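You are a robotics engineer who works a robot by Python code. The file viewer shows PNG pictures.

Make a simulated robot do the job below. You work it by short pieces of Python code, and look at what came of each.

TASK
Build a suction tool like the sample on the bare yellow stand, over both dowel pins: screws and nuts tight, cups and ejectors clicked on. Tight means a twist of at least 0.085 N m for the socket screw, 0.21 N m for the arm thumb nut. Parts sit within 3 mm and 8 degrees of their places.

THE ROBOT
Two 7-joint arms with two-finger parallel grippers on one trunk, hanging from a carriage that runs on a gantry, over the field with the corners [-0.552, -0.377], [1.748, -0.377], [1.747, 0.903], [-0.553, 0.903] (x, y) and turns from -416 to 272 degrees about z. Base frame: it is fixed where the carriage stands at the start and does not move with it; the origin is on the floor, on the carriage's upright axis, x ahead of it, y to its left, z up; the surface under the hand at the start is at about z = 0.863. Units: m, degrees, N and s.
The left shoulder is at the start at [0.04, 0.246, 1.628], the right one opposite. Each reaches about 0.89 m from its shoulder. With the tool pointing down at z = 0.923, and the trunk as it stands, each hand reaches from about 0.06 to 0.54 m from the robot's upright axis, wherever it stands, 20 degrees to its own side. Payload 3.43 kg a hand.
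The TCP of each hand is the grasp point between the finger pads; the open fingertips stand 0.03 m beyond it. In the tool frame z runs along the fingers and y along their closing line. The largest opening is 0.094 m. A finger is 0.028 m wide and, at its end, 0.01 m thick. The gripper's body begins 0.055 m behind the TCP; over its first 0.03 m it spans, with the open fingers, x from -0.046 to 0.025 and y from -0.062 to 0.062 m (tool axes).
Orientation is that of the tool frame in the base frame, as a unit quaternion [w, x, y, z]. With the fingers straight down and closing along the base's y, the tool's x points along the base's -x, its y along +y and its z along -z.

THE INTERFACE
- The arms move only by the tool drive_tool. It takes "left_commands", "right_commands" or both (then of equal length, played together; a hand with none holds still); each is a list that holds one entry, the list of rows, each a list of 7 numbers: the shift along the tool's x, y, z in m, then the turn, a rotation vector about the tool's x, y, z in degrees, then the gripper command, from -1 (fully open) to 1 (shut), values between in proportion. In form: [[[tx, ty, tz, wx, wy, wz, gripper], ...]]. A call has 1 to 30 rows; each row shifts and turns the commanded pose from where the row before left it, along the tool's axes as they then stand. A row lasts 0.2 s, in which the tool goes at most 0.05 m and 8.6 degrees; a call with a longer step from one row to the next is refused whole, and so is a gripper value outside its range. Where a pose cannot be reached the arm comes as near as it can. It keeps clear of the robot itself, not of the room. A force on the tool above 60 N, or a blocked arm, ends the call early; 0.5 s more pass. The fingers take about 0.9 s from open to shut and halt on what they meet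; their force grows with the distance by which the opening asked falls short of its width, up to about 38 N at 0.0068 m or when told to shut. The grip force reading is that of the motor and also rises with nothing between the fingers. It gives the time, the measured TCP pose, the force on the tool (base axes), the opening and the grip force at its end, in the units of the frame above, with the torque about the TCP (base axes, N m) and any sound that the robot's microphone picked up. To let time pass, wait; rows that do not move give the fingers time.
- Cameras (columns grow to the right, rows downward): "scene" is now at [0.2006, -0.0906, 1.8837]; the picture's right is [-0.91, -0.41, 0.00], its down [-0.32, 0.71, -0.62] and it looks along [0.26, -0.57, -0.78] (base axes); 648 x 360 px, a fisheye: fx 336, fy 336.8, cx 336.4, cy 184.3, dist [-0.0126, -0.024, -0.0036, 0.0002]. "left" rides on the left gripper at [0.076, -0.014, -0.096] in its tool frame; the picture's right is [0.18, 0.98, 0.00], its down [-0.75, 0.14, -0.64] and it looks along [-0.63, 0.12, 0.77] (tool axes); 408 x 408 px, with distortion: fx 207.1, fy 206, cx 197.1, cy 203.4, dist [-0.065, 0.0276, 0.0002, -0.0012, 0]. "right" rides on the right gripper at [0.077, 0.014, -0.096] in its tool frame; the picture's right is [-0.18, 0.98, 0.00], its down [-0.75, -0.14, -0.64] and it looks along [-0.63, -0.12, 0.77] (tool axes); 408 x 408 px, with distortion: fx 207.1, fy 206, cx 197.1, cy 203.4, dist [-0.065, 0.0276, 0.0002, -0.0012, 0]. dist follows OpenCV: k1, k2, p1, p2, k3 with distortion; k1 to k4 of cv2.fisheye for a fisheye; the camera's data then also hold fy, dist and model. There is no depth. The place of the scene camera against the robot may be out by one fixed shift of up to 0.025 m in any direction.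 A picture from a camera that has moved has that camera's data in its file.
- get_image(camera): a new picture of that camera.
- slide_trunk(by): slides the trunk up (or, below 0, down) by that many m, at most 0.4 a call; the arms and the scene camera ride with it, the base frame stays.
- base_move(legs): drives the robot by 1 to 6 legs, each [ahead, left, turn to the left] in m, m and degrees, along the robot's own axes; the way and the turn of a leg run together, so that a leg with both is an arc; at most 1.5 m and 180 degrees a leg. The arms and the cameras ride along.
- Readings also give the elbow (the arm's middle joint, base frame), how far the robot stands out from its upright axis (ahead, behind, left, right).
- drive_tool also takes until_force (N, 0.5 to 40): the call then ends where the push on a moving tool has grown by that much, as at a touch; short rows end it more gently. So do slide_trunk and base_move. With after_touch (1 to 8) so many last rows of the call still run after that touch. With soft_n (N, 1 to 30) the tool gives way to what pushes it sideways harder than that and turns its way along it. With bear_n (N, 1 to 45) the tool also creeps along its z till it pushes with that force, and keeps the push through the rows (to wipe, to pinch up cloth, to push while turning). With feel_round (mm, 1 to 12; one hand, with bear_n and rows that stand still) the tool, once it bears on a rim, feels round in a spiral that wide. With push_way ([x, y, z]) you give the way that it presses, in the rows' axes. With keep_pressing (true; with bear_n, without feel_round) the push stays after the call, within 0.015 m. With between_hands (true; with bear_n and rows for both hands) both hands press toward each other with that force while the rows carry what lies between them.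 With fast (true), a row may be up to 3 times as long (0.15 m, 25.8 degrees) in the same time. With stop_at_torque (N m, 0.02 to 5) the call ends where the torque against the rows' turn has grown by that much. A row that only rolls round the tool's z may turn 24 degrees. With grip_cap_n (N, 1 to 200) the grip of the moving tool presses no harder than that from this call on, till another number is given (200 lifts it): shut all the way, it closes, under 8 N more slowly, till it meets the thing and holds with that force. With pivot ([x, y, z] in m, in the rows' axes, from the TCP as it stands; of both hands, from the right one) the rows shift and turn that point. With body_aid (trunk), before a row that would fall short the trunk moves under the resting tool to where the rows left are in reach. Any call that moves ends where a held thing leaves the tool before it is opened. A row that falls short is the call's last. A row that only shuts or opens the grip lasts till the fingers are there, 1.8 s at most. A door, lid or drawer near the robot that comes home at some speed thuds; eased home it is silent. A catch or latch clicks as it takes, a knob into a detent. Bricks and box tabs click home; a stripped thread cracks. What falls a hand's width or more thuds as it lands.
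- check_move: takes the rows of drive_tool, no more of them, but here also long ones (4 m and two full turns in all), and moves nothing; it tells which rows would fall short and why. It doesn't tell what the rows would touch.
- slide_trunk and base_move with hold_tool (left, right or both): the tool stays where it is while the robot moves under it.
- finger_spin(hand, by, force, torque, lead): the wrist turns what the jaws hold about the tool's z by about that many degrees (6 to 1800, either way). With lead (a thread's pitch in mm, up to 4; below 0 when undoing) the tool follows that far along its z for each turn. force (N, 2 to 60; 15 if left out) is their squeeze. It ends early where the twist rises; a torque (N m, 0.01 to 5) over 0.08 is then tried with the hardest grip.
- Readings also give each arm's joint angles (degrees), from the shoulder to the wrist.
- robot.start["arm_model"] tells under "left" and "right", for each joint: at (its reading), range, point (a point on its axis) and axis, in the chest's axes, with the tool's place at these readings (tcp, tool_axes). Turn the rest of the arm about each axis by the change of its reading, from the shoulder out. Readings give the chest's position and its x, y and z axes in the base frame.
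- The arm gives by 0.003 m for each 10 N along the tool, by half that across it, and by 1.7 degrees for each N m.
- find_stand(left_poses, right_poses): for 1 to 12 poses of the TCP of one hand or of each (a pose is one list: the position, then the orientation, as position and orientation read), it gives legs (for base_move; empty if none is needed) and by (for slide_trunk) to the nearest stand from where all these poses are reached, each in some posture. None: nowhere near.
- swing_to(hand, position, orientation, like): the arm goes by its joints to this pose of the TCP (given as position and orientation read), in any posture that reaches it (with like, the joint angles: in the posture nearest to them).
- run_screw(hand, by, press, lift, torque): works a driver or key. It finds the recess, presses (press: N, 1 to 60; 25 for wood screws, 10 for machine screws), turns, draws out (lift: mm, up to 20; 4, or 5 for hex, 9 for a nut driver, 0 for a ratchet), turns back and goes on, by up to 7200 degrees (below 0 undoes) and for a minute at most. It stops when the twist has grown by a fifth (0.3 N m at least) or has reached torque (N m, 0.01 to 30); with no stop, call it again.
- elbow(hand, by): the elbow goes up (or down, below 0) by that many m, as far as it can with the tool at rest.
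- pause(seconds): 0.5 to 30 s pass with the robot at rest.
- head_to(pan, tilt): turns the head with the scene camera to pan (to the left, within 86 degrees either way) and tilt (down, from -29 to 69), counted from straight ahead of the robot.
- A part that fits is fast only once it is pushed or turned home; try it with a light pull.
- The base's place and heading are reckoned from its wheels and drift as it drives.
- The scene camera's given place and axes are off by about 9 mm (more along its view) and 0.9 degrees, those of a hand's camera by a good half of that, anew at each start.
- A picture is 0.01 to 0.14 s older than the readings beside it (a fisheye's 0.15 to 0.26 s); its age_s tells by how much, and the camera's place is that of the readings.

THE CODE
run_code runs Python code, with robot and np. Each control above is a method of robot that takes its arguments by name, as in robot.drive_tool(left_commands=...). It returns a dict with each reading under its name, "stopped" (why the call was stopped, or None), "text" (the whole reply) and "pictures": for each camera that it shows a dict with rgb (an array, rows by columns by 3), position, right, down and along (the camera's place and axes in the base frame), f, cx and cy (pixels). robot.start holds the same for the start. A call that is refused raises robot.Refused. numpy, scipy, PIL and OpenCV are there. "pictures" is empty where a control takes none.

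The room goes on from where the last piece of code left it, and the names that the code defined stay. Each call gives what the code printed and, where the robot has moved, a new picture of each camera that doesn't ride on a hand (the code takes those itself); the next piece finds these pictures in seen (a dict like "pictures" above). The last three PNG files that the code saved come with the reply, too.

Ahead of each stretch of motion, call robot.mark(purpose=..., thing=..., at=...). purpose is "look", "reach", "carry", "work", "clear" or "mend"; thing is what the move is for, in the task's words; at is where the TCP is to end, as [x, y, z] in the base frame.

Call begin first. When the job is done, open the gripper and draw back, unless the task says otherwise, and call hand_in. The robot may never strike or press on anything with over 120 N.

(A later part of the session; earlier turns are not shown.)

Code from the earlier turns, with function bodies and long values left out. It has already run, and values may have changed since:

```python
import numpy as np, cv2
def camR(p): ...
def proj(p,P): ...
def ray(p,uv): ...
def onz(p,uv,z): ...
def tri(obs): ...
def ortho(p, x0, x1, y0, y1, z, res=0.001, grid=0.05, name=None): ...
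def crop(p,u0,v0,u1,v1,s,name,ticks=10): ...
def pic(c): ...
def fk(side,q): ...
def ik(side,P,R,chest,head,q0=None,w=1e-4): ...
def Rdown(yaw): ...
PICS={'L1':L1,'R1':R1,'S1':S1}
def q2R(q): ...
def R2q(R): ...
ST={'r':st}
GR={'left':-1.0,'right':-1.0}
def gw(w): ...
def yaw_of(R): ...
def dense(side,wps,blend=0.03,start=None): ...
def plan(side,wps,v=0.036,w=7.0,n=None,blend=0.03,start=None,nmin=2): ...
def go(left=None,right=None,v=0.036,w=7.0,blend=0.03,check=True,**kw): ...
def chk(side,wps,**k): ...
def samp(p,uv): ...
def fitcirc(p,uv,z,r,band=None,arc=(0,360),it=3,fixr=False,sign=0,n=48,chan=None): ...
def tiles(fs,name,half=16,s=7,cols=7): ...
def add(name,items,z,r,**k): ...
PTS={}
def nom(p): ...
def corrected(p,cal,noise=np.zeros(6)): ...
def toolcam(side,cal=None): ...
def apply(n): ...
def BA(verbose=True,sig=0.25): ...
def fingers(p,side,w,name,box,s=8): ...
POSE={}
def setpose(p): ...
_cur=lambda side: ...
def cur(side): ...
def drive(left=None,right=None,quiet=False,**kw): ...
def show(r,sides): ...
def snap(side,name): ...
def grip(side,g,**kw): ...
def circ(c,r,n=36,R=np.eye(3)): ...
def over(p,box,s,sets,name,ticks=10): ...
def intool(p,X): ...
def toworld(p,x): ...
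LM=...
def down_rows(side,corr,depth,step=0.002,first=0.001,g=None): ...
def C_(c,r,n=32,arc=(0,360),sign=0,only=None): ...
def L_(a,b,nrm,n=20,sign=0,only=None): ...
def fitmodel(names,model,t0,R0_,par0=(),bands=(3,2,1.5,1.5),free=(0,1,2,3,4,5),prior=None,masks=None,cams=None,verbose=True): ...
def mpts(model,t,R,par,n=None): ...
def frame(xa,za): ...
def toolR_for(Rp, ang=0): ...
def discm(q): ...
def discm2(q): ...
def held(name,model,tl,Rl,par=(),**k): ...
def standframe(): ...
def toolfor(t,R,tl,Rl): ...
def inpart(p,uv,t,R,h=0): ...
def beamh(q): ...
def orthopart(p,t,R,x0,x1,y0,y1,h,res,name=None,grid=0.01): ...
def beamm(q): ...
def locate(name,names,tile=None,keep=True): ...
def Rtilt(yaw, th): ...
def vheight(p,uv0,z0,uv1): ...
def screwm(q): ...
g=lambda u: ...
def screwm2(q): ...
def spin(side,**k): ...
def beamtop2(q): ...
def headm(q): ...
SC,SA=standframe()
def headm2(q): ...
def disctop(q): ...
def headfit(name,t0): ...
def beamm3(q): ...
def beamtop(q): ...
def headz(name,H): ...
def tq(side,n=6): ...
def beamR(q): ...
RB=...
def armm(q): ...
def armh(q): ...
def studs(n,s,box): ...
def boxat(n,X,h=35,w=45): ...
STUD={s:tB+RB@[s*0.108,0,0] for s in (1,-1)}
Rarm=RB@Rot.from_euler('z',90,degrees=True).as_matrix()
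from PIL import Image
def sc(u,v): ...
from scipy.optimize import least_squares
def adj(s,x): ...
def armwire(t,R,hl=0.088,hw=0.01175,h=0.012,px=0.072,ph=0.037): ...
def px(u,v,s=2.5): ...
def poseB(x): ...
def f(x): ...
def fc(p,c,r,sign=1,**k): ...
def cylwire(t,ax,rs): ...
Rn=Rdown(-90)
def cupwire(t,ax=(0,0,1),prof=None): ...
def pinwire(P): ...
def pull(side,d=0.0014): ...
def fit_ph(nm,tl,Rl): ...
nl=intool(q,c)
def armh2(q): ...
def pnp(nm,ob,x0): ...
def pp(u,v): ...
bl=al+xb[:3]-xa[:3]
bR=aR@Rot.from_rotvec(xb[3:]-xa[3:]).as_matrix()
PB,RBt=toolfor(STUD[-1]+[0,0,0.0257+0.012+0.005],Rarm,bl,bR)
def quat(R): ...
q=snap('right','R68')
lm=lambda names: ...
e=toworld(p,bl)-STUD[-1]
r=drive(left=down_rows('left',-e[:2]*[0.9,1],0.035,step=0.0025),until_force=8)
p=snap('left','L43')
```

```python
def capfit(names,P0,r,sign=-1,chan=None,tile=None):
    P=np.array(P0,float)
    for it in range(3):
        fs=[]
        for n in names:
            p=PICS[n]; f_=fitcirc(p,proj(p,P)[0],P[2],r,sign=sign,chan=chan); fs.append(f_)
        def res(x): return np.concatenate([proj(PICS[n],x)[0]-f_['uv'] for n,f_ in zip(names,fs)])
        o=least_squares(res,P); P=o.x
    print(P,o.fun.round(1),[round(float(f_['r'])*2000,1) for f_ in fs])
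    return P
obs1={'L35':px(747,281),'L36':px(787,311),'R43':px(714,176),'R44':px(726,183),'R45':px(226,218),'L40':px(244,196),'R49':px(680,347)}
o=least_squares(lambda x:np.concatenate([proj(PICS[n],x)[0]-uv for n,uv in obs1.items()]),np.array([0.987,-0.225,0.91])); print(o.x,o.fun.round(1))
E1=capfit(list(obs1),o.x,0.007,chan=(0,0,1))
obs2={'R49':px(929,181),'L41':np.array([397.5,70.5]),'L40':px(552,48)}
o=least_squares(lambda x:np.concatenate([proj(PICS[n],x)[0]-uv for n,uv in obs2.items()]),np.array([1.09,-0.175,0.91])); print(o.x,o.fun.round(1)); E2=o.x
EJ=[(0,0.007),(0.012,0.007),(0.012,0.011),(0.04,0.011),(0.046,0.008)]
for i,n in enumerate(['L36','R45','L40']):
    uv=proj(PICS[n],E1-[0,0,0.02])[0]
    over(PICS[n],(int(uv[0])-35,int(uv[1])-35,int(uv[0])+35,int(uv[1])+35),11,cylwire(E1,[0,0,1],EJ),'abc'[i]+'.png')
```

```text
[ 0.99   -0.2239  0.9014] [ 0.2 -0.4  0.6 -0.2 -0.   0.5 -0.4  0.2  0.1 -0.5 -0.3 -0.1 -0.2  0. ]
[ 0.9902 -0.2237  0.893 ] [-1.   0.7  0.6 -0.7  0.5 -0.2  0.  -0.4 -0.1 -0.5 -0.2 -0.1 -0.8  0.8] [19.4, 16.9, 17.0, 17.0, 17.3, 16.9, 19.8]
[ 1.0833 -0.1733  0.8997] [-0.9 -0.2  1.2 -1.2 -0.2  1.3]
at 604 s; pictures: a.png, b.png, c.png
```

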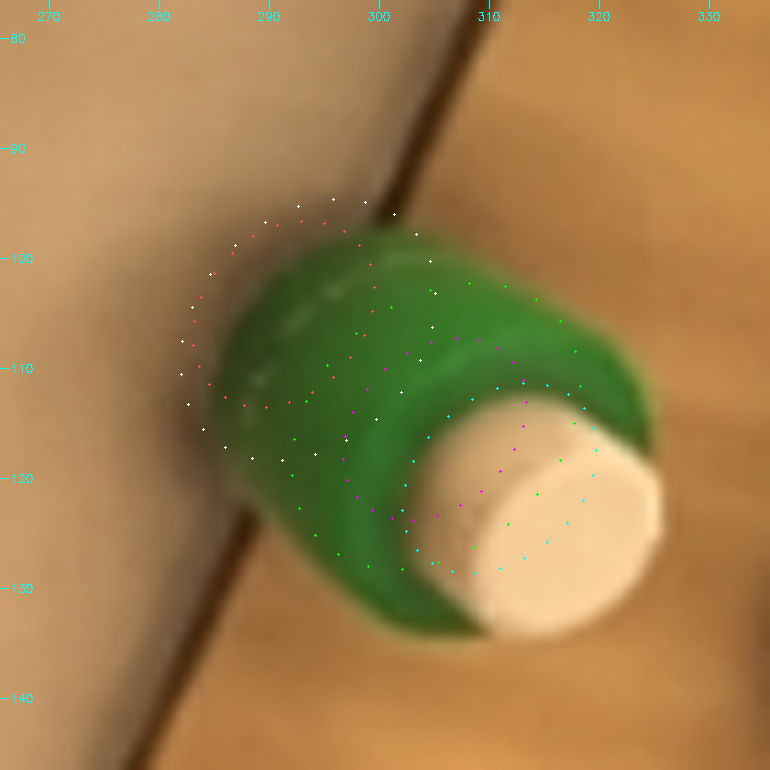

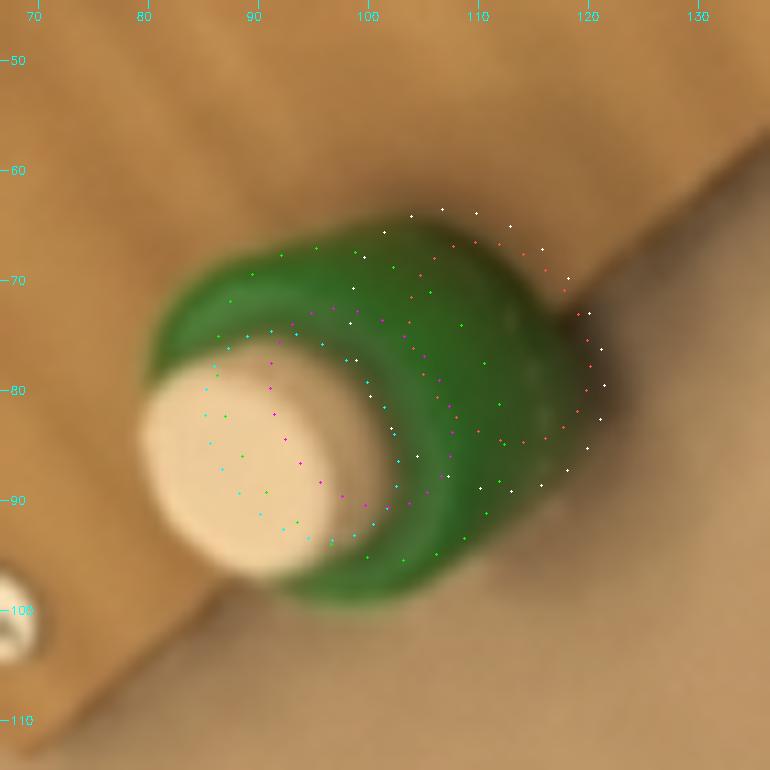

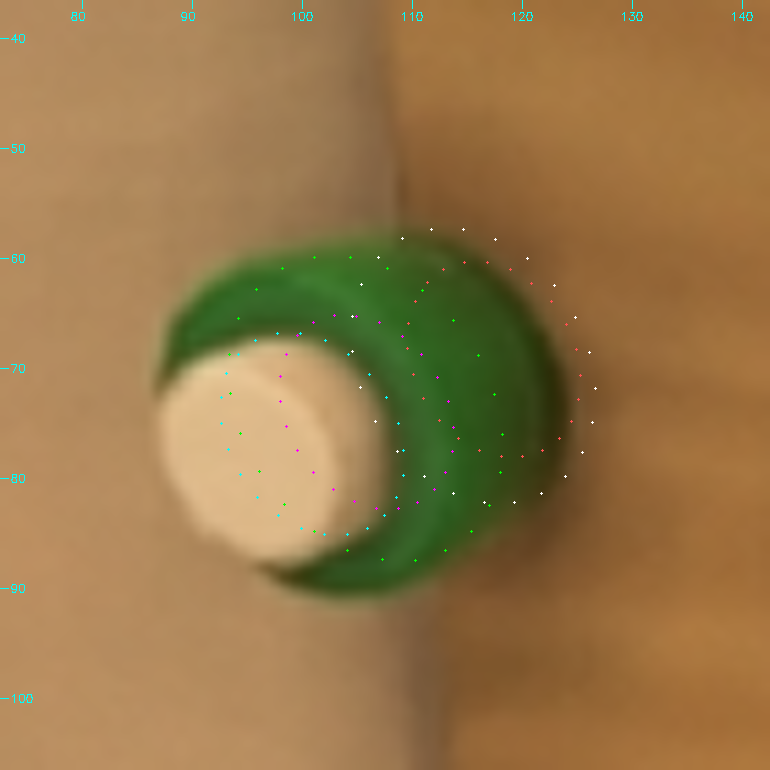

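```python
def z11(box0,u,v): return np.array([box0[0]+(u+0.5)/11-0.5,box0[1]+(v+0.5)/11-0.5])
B={n:(int(proj(PICS[n],E1-[0,0,0.02])[0][0])-35,int(proj(PICS[n],E1-[0,0,0.02])[0][1])-35) for n in ['L36','R45','L40']}
ob={'L36':z11(B['L36'],567,537),'R45':z11(B['R45'],237,472),'L40':z11(B['L40'],250,463)}
o=least_squares(lambda x:np.concatenate([proj(PICS[n],x)[0]-uv for n,uv in ob.items()]),np.array([0.99,-0.224,0.902])); print(o.x,o.fun.round(1)); E1=o.x
EJ=[(0,0.0072),(0.011,0.0072),(0.012,0.012),(0.036,0.0125),(0.039,0.011)]
for i,n in enumerate(['L36','R45','L40']):
    over(PICS[n],(B[n][0],B[n][1],B[n][0]+70,B[n][1]+70),11,cylwire(E1,[0,0,1],EJ),'abc'[i]+'.png')
```

```text
[ 0.99   -0.2238  0.9051] [ 0.1  0.   0.1 -0.  -0.  -0. ]
at 604 s; pictures: a.png, b.png, c.png
```

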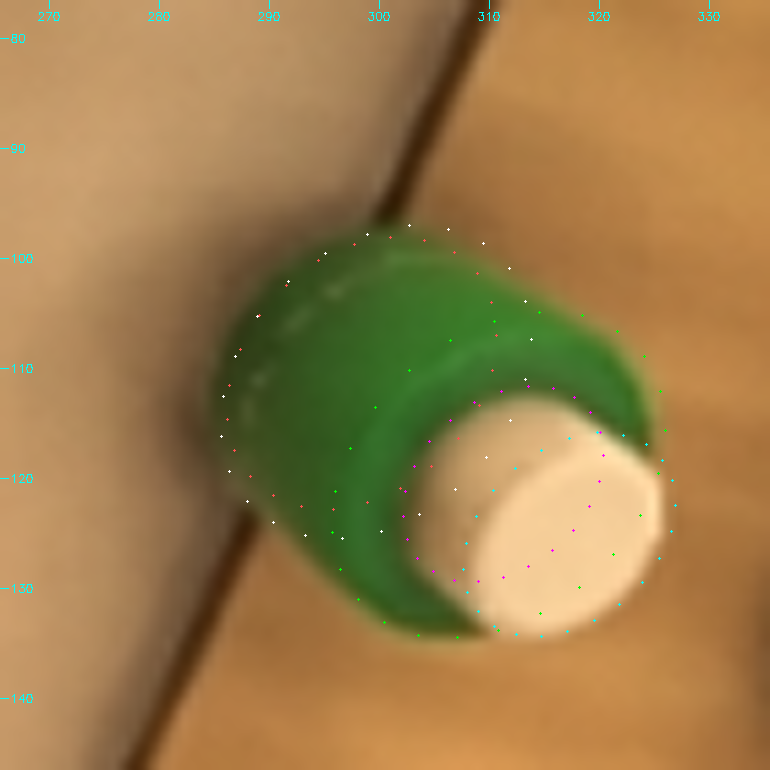

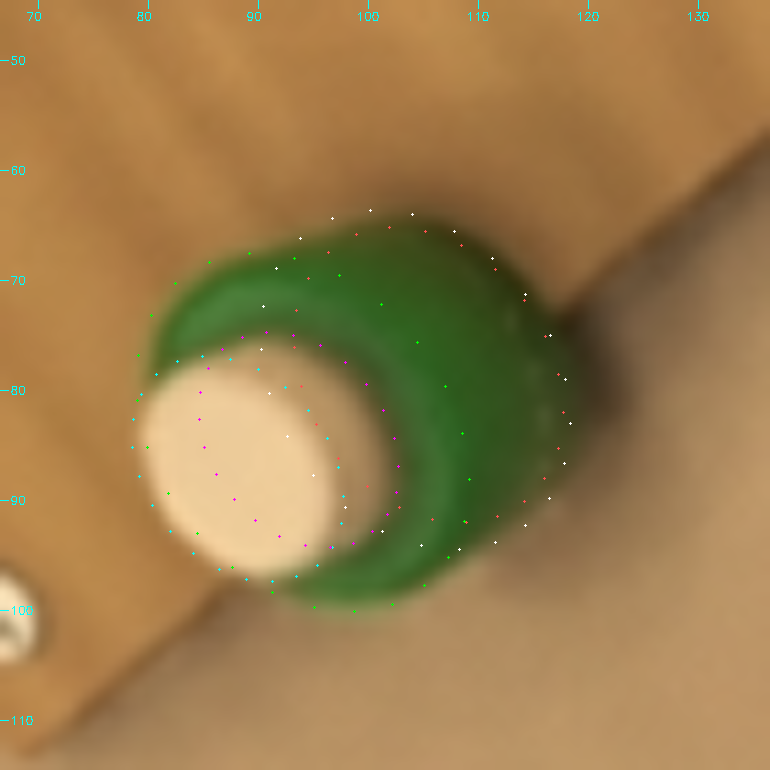

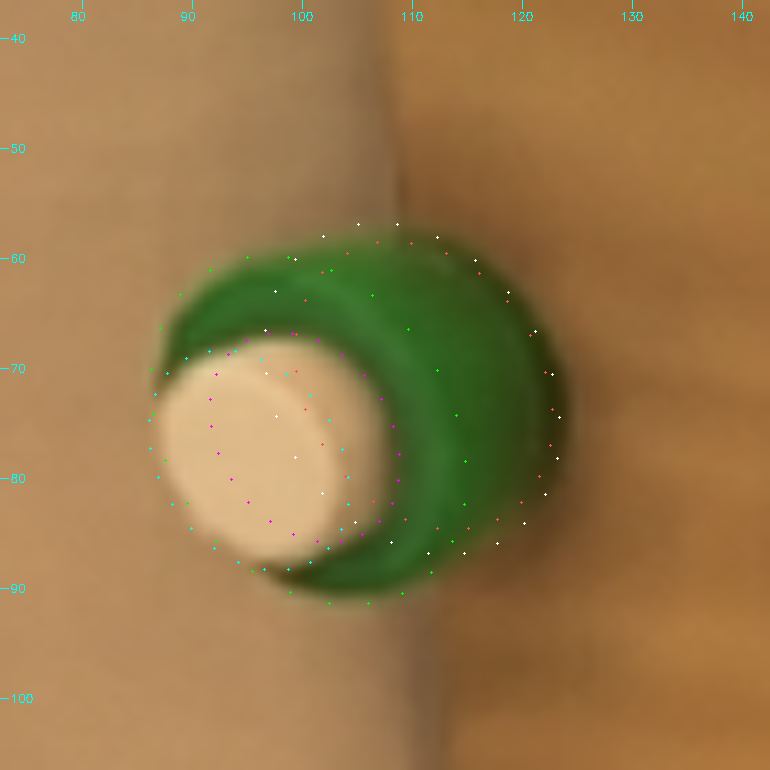

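```python
EJ=[(0,0.0068),(0.012,0.0068),(0.014,0.012),(0.038,0.0122),(0.041,0.011)]
robot.mark(purpose='clear',thing='second arm on the beam',at=[0.690,-0.266,1.005])
grip('left',gw(0.040),quiet=True)
PL,RL=cur('left'); PR,RR=cur('right'); RE=Rdown(-180)
Pn=np.array([STUD[-1][0],STUD[-1][1],0.9775])-Rn@nl
robot.mark(purpose='reach',thing='green ejector (left hand); thumb nut to the second stud (right hand)',at=[float(E1[0]),float(E1[1]),0.9096])
wl=[(PL+[0,0,0.045],RL),(np.array([0.80,-0.262,1.045]),Rdown(-110)),(np.array([0.975,-0.228,1.05]),Rdown(-172)),(np.array([E1[0],E1[1],1.0]),RE),(np.array([E1[0],E1[1],0.9096]),RE)]
wr=[(np.array([0.50,-0.24,0.985]),Rn),(np.array([0.60,-0.265,1.012]),Rn),(Pn+[-0.01,0,0.008],Rn),(Pn,Rn)]
go(left=wl,right=wr,blend=0.015)
p=snap('left','L44'); q=snap('right','R69')
Image.fromarray(p['rgb']).resize((1020,1020),Image.LANCZOS).save('a.png')
locate('R69',['st_b2','st_b4','sp_b','blkh1','blkh2','bs5'],tile='t.png',keep=False)
c=toworld(q,nl); print(c-STUD[-1])
over(q,(165,135,225,205),14,[circ(c,0.0043),circ(c,0.0135),circ(STUD[-1]+[0,0,0.0257],0.004),circ(STUD[-1]+[0,0,0.012],0.0045)],'b.png')
```

```text
t=609.4 left P [0.9892, -0.2237, 0.907] yaw -180.3 z-axis [ 0.     0.008 -1.   ] F [0.2, -0.1, -1.0] T [-0.02, 0.0, 0.0] w 0.0403 gf 0.0 q [-17.8, 13.0, -4.4, 92.8, -35.4, -70.6, -47.2]
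t=609.4 right P [0.6905, -0.266, 0.9993] yaw -90.1 z-axis [ 0.003 -0.    -1.   ] F [-0.5, 0.9, -0.6] T [0.0, -0.04, 0.0] w 0.026 gf 37.8 q [-5.3, 2.6, -29.8, 96.9, -19.2, -91.0, 48.3]
L44 pose [ 0.9898 -0.223   0.9074] yaw -180.21 z [ 0.0005  0.0055 -1.    ]
R69 pose [ 0.6903 -0.266   1.0005] yaw -90.08 z [ 0.0012 -0.0015 -1.    ]
R69 located [ 0.6909 -0.2667  0.9999] z [ 0.0037 -0.0027 -1.    ] yaw -90.08 with ['st_b2', 'st_b4', 'sp_b', 'blkh1', 'blkh2', 'bs5'] res 0.54 shift [ 0.4 -0.6 -0.7]
[ 0.0007 -0.0004  0.0455]
at 609 s; pictures: scene, a.png, t.png, b.png
```

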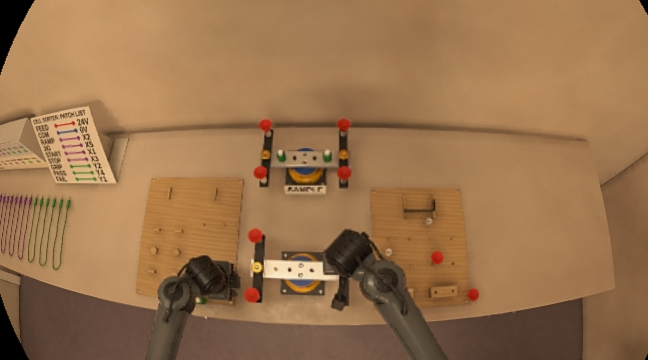

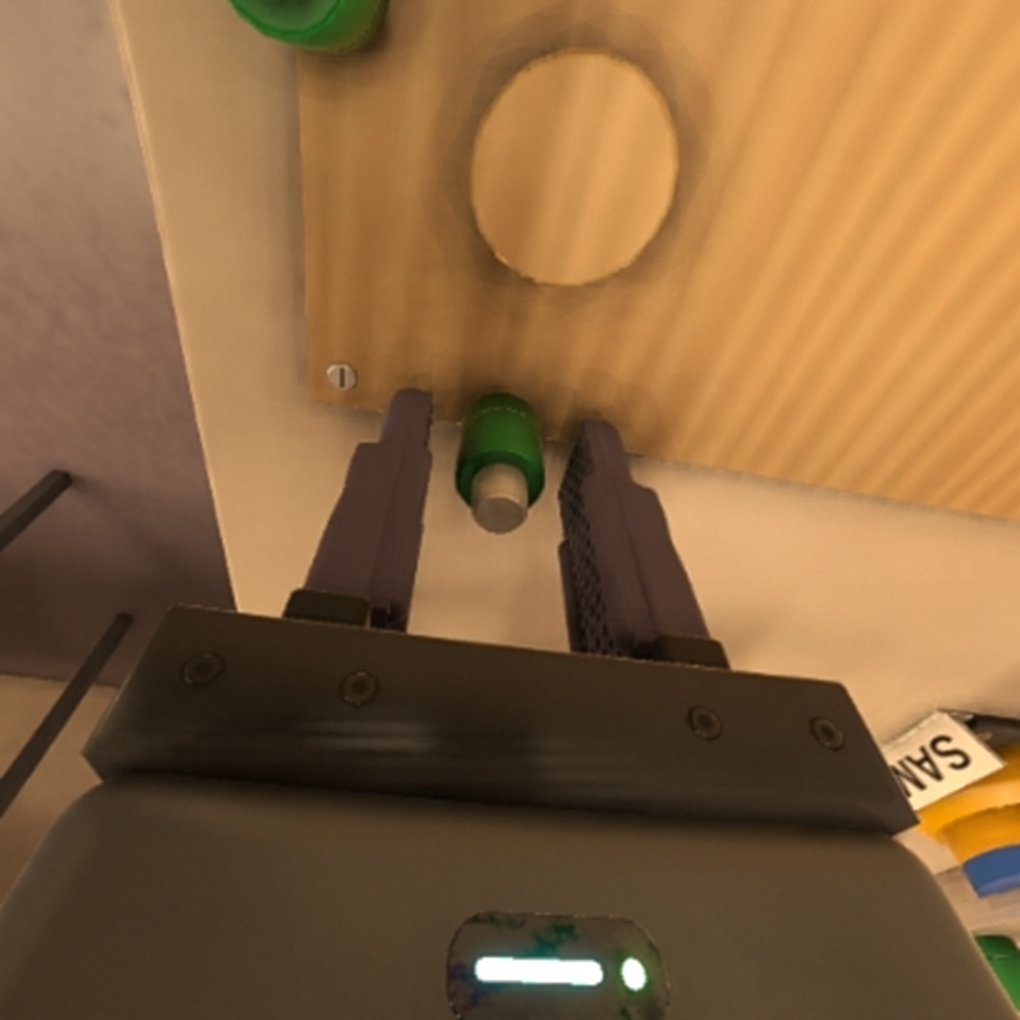

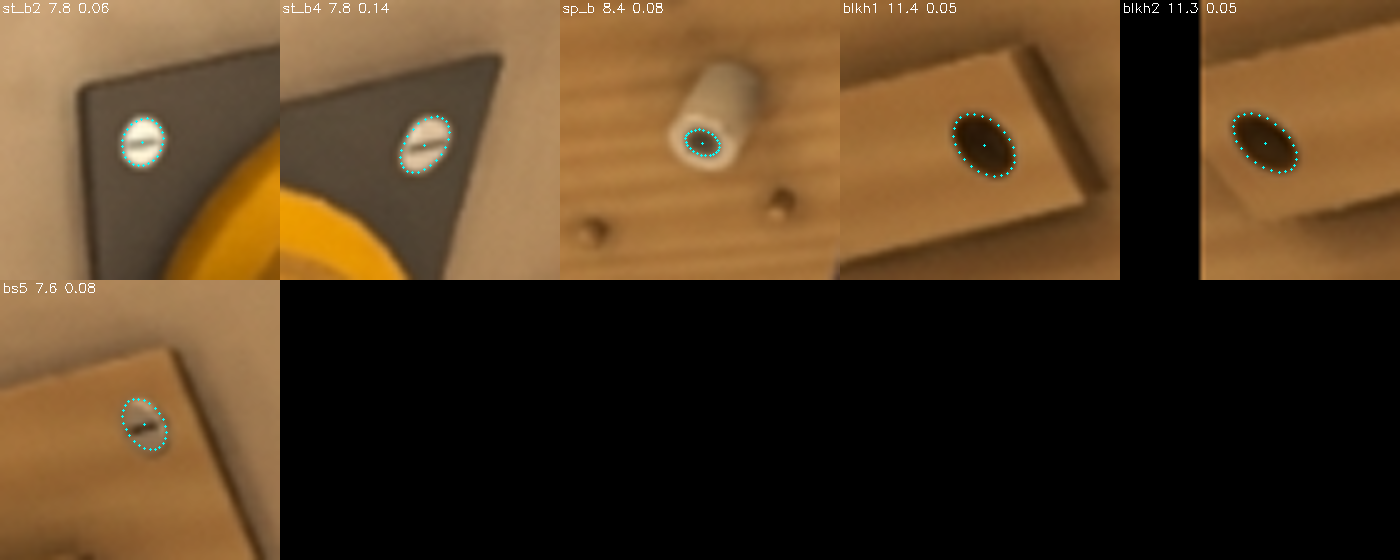

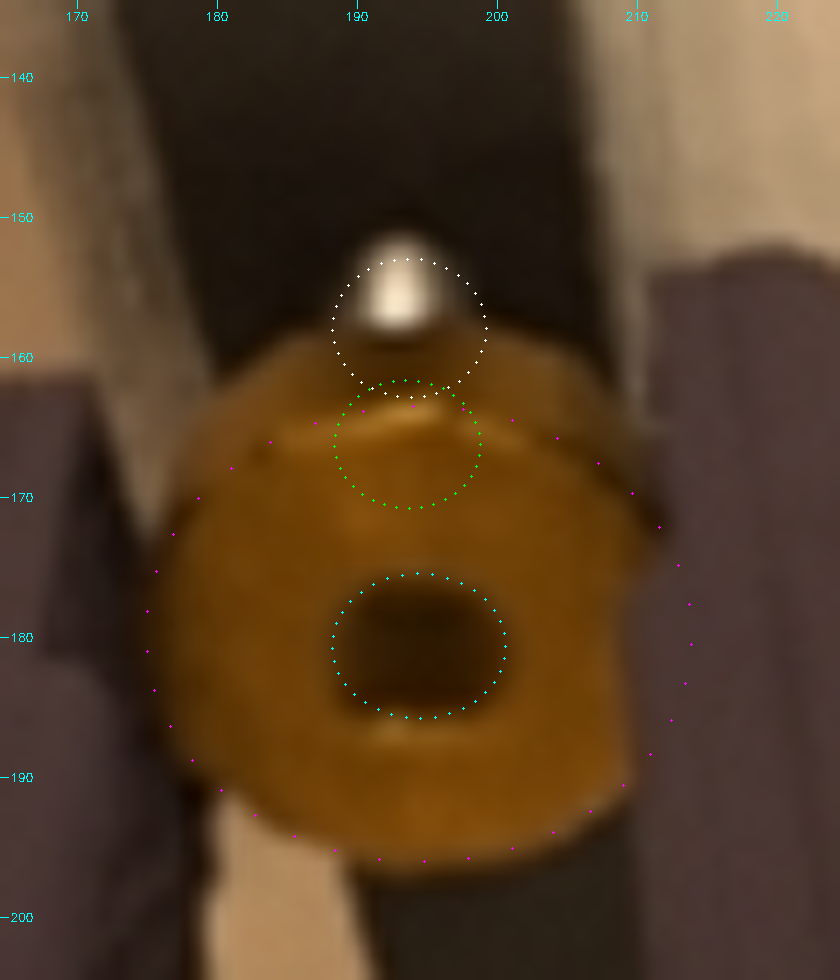

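```python
robot.mark(purpose='carry',thing='thumb nut onto the second stud',at=[0.690,-0.2663,0.987])
r=drive(right=down_rows('right',np.array([-0.0009,0.0006]),0.020,step=0.0015,first=0.0005),until_force=5)
q=snap('right','R70')
locate('R70',['st_b2','st_b4','sp_b','blkh1'],keep=False)
c=toworld(q,nl); print(c-STUD[-1], c)
over(q,(165,135,225,205),14,[circ(c,0.0043),circ(STUD[-1]+[0,0,0.0257],0.004)],'b.png')
p=PICS['L44']
c,r_,rm=fc(p,E1,0.0068,sign=1); print(c,r_,rm,intool(p,E1))
over(p,(170,145,230,225),12,cylwire(E1,[0,0,1],EJ),'a.png')
```

```text
t=612.3 right P [0.6887, -0.2662, 0.9843] yaw -90.1 z-axis [ 0.003 -0.    -1.   ] F [0.8, -0.2, -0.3] T [0.01, 0.02, 0.04] w 0.026 gf 38.4 q [-4.8, 3.2, -30.5, 94.7, -18.7, -88.9, 48.6]
  stopped: stopped in row 12 (right hand): the force on the tool changed by as much as was asked; the commanded pose now lies on the row's line, as far along as the tool got | ["stopped in row 12 (right hand): the force on the tool changed by as much as was asked; the commanded pose now lies on the row's line, as far along as the tool got"]
R70 pose [ 0.6899 -0.265   0.9865] yaw -90.08 z [ 0.0013  0.0005 -1.    ]
R70 located [ 0.6904 -0.2662  0.9866] z [ 0.0015 -0.0001 -1.    ] yaw -90.11 with ['st_b2', 'st_b4', 'sp_b', 'blkh1'] res 0.25 shift [ 0.5 -1.1  0. ]
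[0.0001 0.0002 0.0322] [ 0.6905 -0.2661  0.9645]
[ 0.9892 -0.2232  0.9051] 0.006798518547266687 0.1949725903190905 [0.0002 0.0008 0.0023]
at 612 s; pictures: scene, b.png, a.png
```

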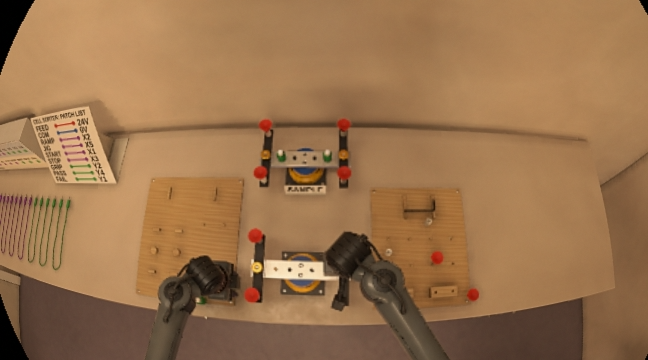

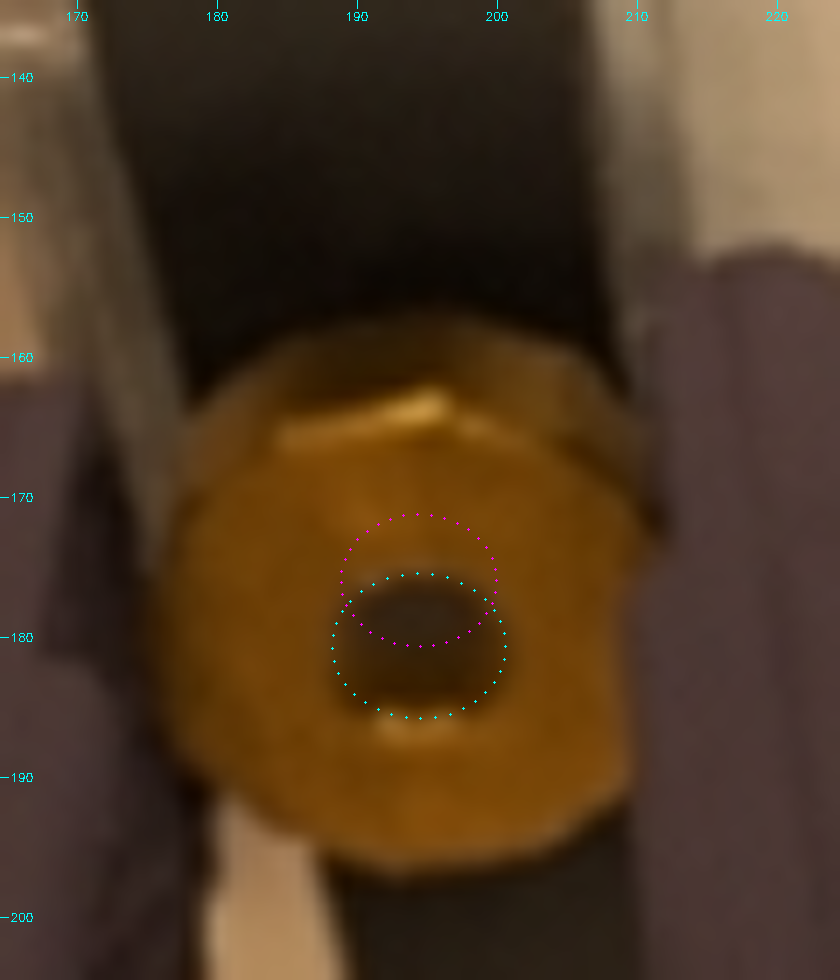

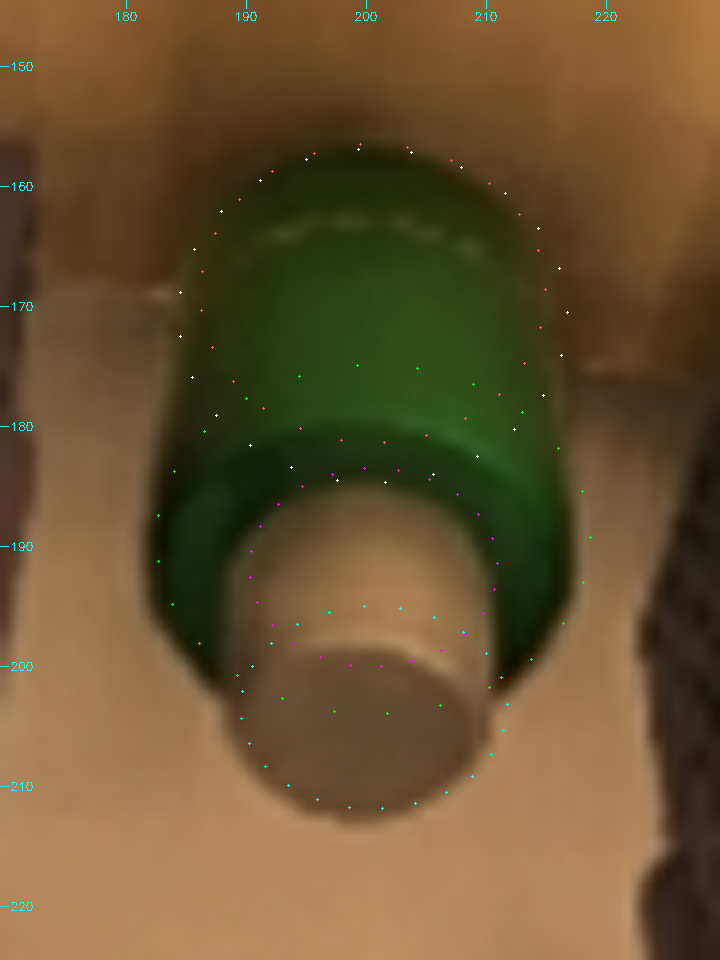

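```python
robot.mark(purpose='work',thing='second arm thumb nut',at=[0.6904,-0.2663,0.981])
r=spin('right',by=1800,force=15,torque=0.3,lead=1.1)
q=snap('right','R71')
Image.fromarray(q['rgb']).resize((1020,1020),Image.LANCZOS).save('a.png')
locate('R71',['st_b1','st_b2','sp_b','blkh1','blkh2','bs5','sp_a'],tile='t.png',keep=False)
for z in (0.963,0.961,0.959): print(z,fc(q,np.array([0.6904,-0.2663,z]),0.0043))
```

```text
t=678.9 right P [0.6879, -0.2667, 0.9816] yaw 79.1 z-axis [ 0.002  0.007 -1.   ] F [-0.3, 0.3, 0.1] T [0.0, 0.02, -0.02] w 0.0413 gf 0.1 q [-1.3, -9.0, -38.1, 83.8, 79.7, -82.3, 148.8]
  stopped: None | ['fingers rolled: 1090.0', 'strokes: 7']
R71 pose [ 0.6891 -0.2658  0.9818] yaw 78.90 z [ 0.0002  0.0065 -1.    ]
R71 located [ 0.6884 -0.2658  0.9823] z [ 0.0002  0.0059 -1.    ] yaw 78.93 with ['st_b1', 'blkh1', 'blkh2', 'bs5'] res 0.42 shift [-0.6 -0.   0.6]
0.963 (array([ 0.6886, -0.2677,  0.963 ]), 0.004733246472475728, 0.19263351340140852)
0.961 (array([ 0.6891, -0.2664,  0.961 ]), 0.004813926336313754, 0.19158716256717903)
0.959 (array([ 0.6896, -0.2652,  0.959 ]), 0.0048945130676534745, 0.19219143441386805)
at 679 s; pictures: scene, a.png, t.png
```

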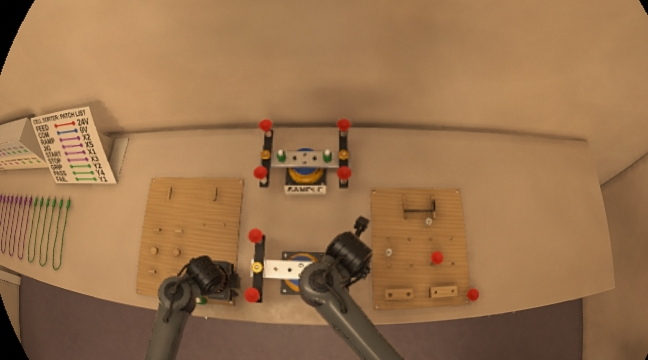

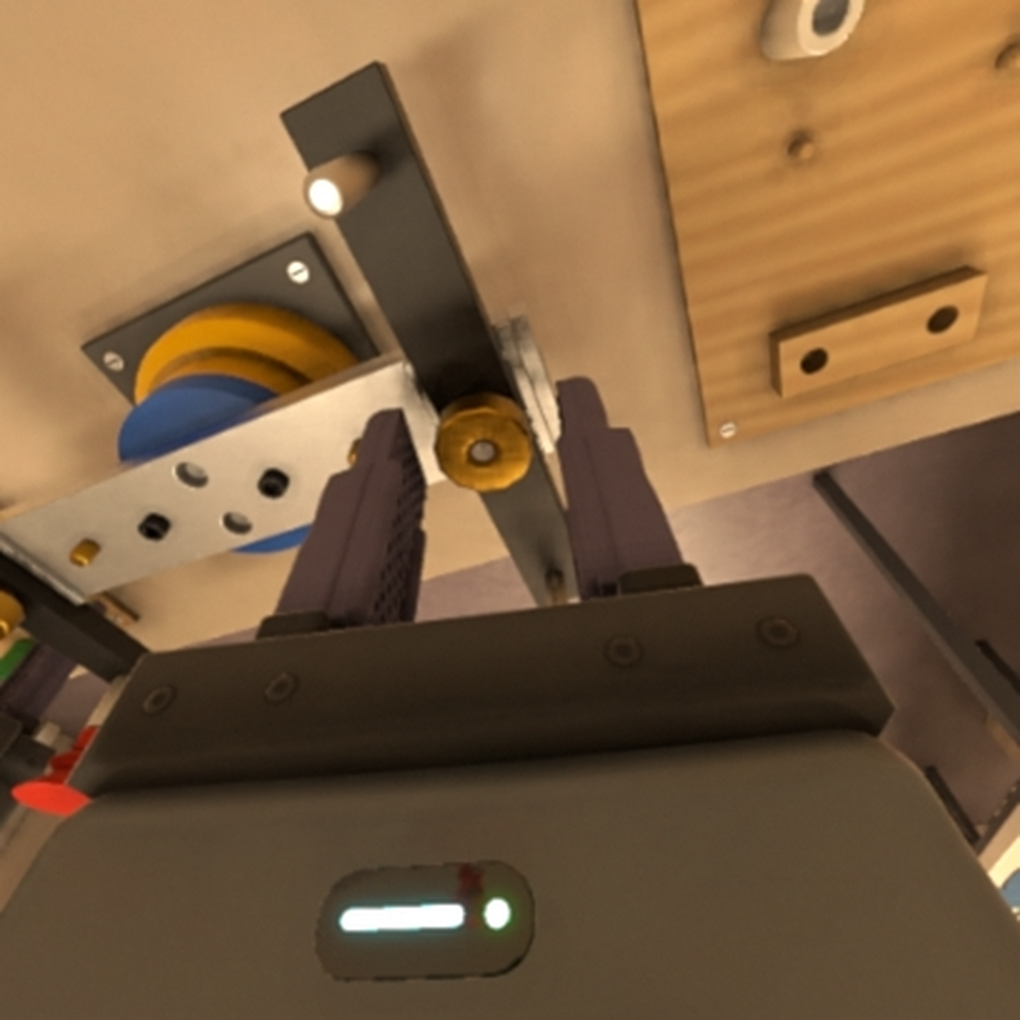

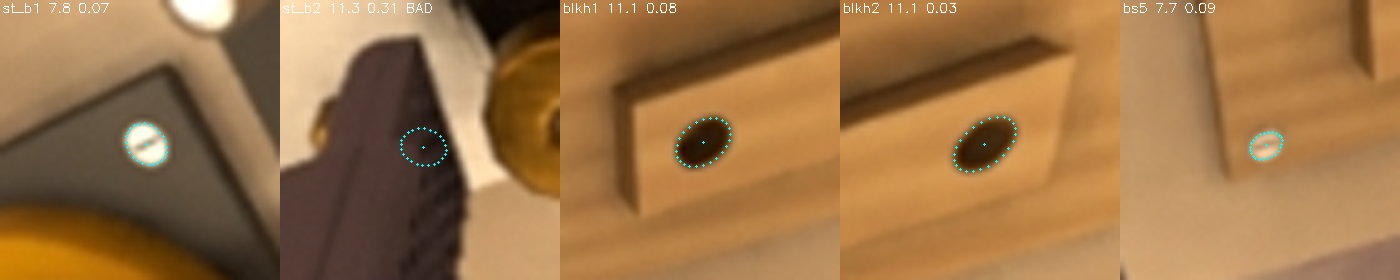

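```python
PR,RR=cur('right')
d=RR.T@np.array([0.0011,-0.0004,0.0])
drive(right=[[d[0],d[1],d[2],0,0,0,GR['right']]],quiet=True)
r=spin('right',by=1800,force=15,torque=0.3,lead=1.0)
q=snap('right','R72')
Image.fromarray(q['rgb']).resize((1020,1020),Image.LANCZOS).save('a.png')
```

```text
t=724.5 right P [0.6888, -0.2662, 0.9792] yaw -116.1 z-axis [ 0.004  0.    -1.   ] F [0.1, -0.2, 0.1] T [-0.02, -0.01, 0.0] w 0.0413 gf 0.1 q [-5.3, 3.0, -35.1, 94.2, 7.0, -88.1, 53.4]
  stopped: the twist at the wrist rose to the torque asked for | ['fingers rolled: 370.0', 'strokes: 5', 'stopped: the twist at the wrist rose to the torque asked for']
R72 pose [ 0.6891 -0.2658  0.9814] yaw -116.24 z [ 0.0045  0.0051 -1.    ]
at 724 s; pictures: scene, a.png
```

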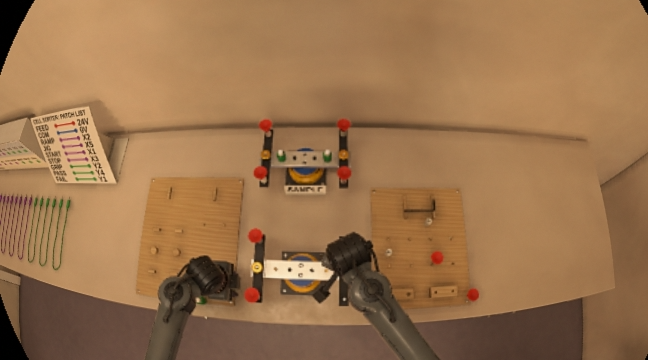

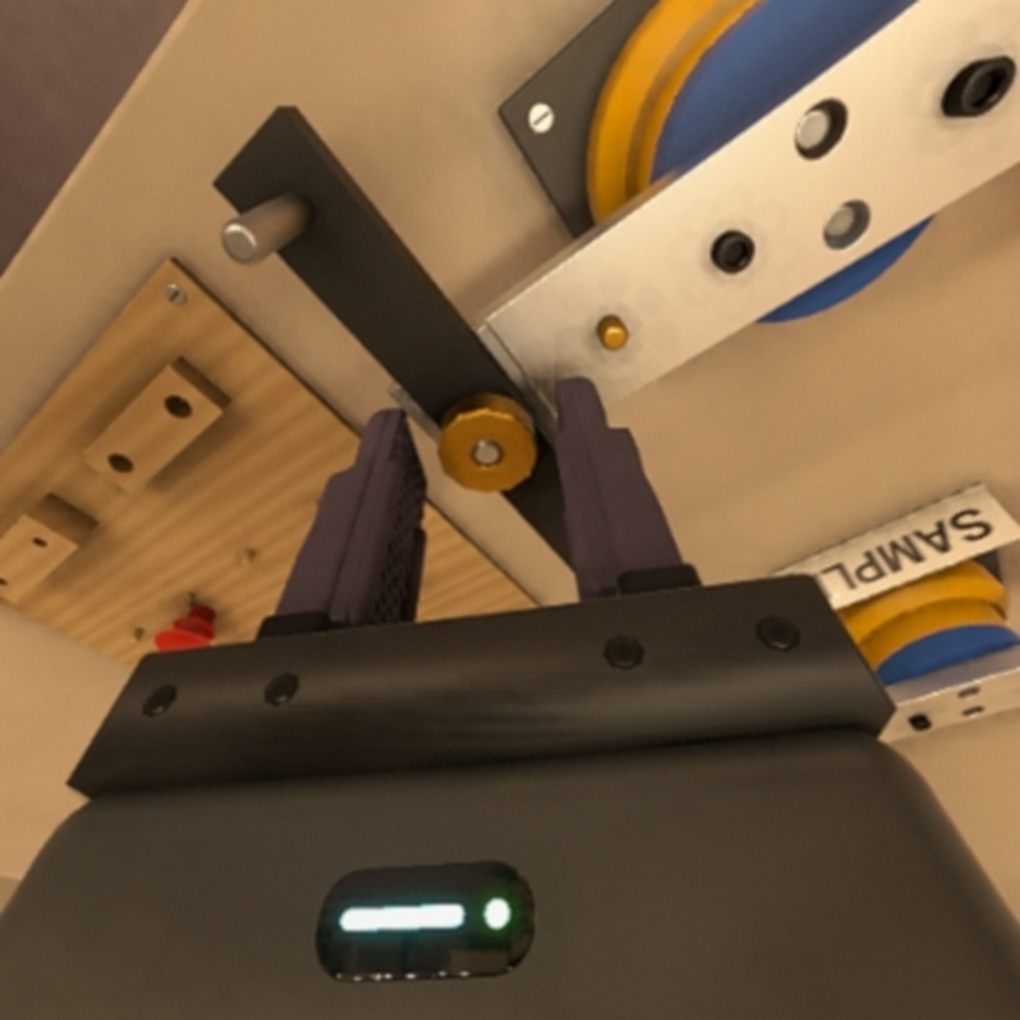

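```python
locate('R72',['st_b2','blkh1','blkh2','bs5'],tile='t.png',keep=False)
q=PICS['R72']
ims=[]
for nm,S in (('R46',STUD[1]),('R72',STUD[-1])):
    p_=PICS[nm]
    c,r_,rm=fc(p_,S+[0,0,0.0257],0.003,sign=-1)
    print(nm,'stud top',c,r_,rm)
    for z in (0.958,0.959,0.960):
        print('  nut hole',z,fc(p_,np.array([S[0],S[1],z]),0.0046,sign=1)[0]-c)
    uv=proj(p_,c)[0]
    over(p_,(int(uv[0])-25,int(uv[1])-30,int(uv[0])+25,int(uv[1])+20),12,[circ(c,0.003),circ(c,0.0135),circ(c-[0,0,0.009],0.0135)],'x.png'); ims.append(np.array(Image.open('x.png')))
Image.fromarray(np.hstack(ims)).save('a.png')
tB2=STUD[-1]+[0,0,0.012]
over(q,(70,30,250,250),5,armwire(tB2,Rarm,hl=0.0872),'b.png',ticks=20)
```

```text
R72 located [ 0.6901 -0.2667  0.9807] z [ 0.0063  0.0042 -1.    ] yaw -116.12 with ['st_b2', 'blkh1', 'blkh2', 'bs5'] res 0.5 shift [ 0.7 -0.7 -0.6]
R46 stud top [ 0.9057 -0.2682  0.958 ] 0.0029972758338476977 0.1856380698239864
  nut hole 0.958 [ 0.0002 -0.     -0.    ]
  nut hole 0.959 [0.0007 0.0003 0.001 ]
  nut hole 0.96 [0.0013 0.0006 0.002 ]
R72 stud top [ 0.6898 -0.267   0.958 ] 0.0030310761874046154 0.28122823572362526
  nut hole 0.958 [0.0001 0.     0.    ]
  nut hole 0.959 [0.0004 0.0005 0.001 ]
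  nut hole 0.96 [0.0008 0.001  0.002 ]
at 724 s; pictures: x.png, a.png, b.png
```

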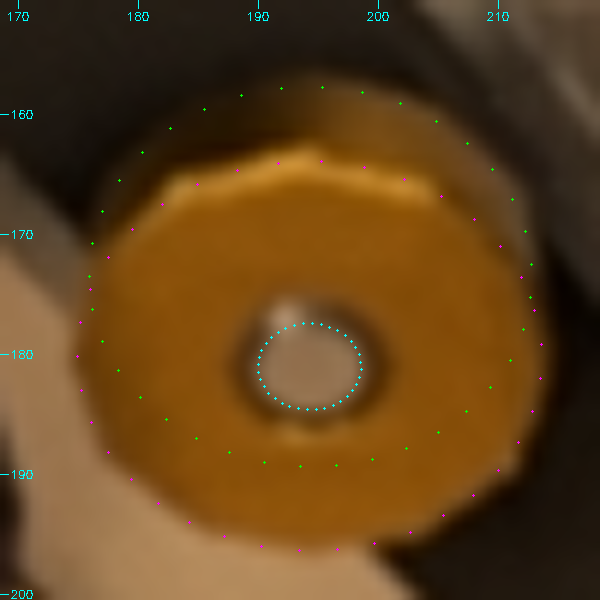

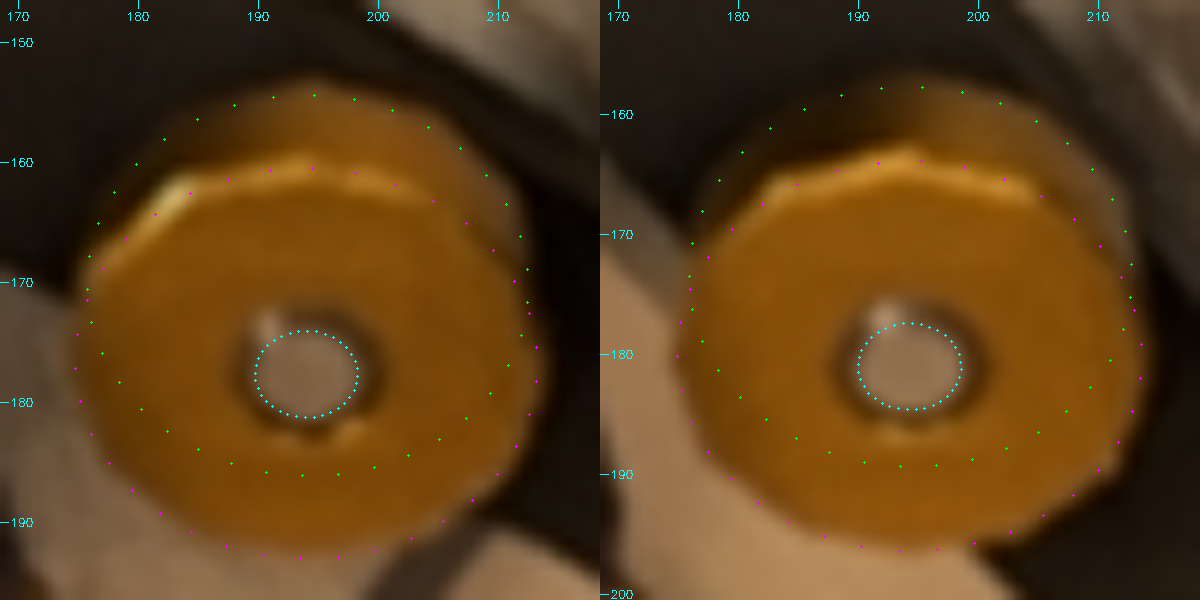

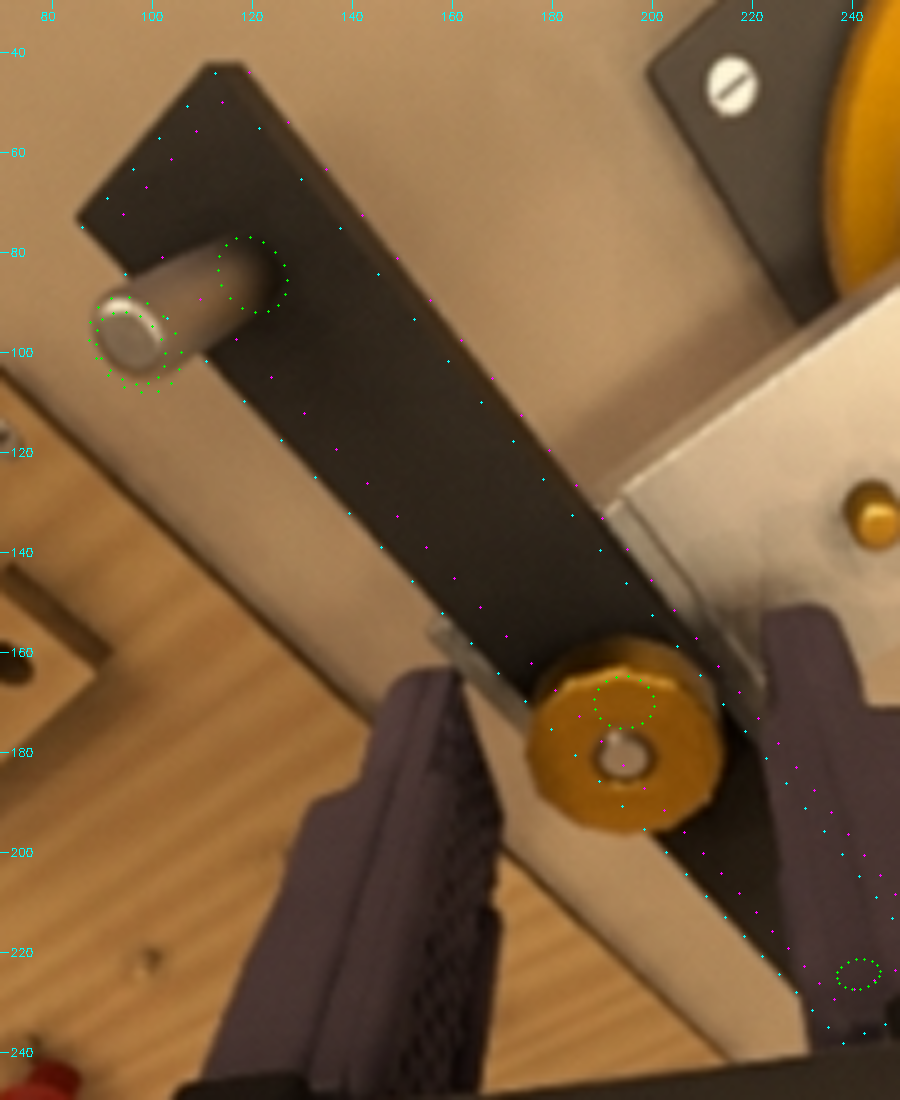

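```python
PLUG={}
for s_,names in ((1,['R53','R54','R58','L36','L42','L43','R44']),(-1,['R72','L42','L43','L41','R43','R44'])):
    P0=SC+RB@np.array([s_*0.064,0,0]) if False else np.array([SC[0]+s_*0.064,SC[1]-s_*0.00014,0.9403])
    PLUG[s_]=P0
    ims=[]
    for n in names:
        uv=proj(PICS[n],P0)[0]
        over(PICS[n],(int(uv[0])-14,int(uv[1])-16,int(uv[0])+14,int(uv[1])+12),7,[circ(P0,0.003,n=16),circ(P0-[0,0,0.008],0.004,n=16)],'x.png',ticks=100); ims.append(np.array(Image.open('x.png')))
    Image.fromarray(np.hstack(ims)).save('a.png' if s_==1 else 'b.png')
p=snap('left','L45')
c,r_,rm=fc(p,toworld(p,[-0.0006,0.0002,0.0023]),0.0068,sign=1); print(intool(p,c),r_,rm)
assert abs(intool(p,c)[1])<0.001
robot.mark(purpose='reach',thing='green ejector',at=[0.990,-0.2235,0.9075])
grip('left',1.0)
p=snap('left','L46')
c,r_,rm=fc(p,c,0.0068,sign=1); el=intool(p,c); print(el,r_,rm)
over(p,(170,145,230,225),12,cylwire(c,[0,0,1],EJ),'c.png')
```

```text
Traceback (most recent call last):
  File "code140", line 8, in <module>
    over(PICS[n],(int(uv[0])-14,int(uv[1])-16,int(uv[0])+14,int(uv[1])+12),7,[circ(P0,0.003,n=16),circ(P0-[0,0,0.008],0.004,n=16)],'x.png',ticks=100); ims.append(np.array(Image.open('x.png')))
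    ~~~~^^^^^^^^^^^^^^^^^^^^^^^^^^^^^^^^^^^^^^^^^^^^^^^^^^^^^^^^^^^^^^^^^^^^^^^^^^^^^^^^^^^^^^^^^^^^^^^^^^^^^^^^^^^^^^^^^^^^^^^^^^^^^^^^^^^^^^^^^^^^^
  File "code18", line 32, in over
    im=crop(p,*box,s,None,ticks); cols=[(0,255,255),(255,0,255),(0,255,0),(255,255,255),(255,80,80),(80,80,255)]
  File "code2", line 52, in crop
    im=cv2.resize(p['rgb'][v0:v1,u0:u1],None,fx=s,fy=s,interpolation=cv2.INTER_CUBIC)
cv2.error: OpenCV(4.12.0) /io/opencv/modules/imgproc/src/resize.cpp:4208: error: (-215:Assertion failed) !ssize.empty() in function 'resize'
at 724 s; pictures: a.png, x.png
```

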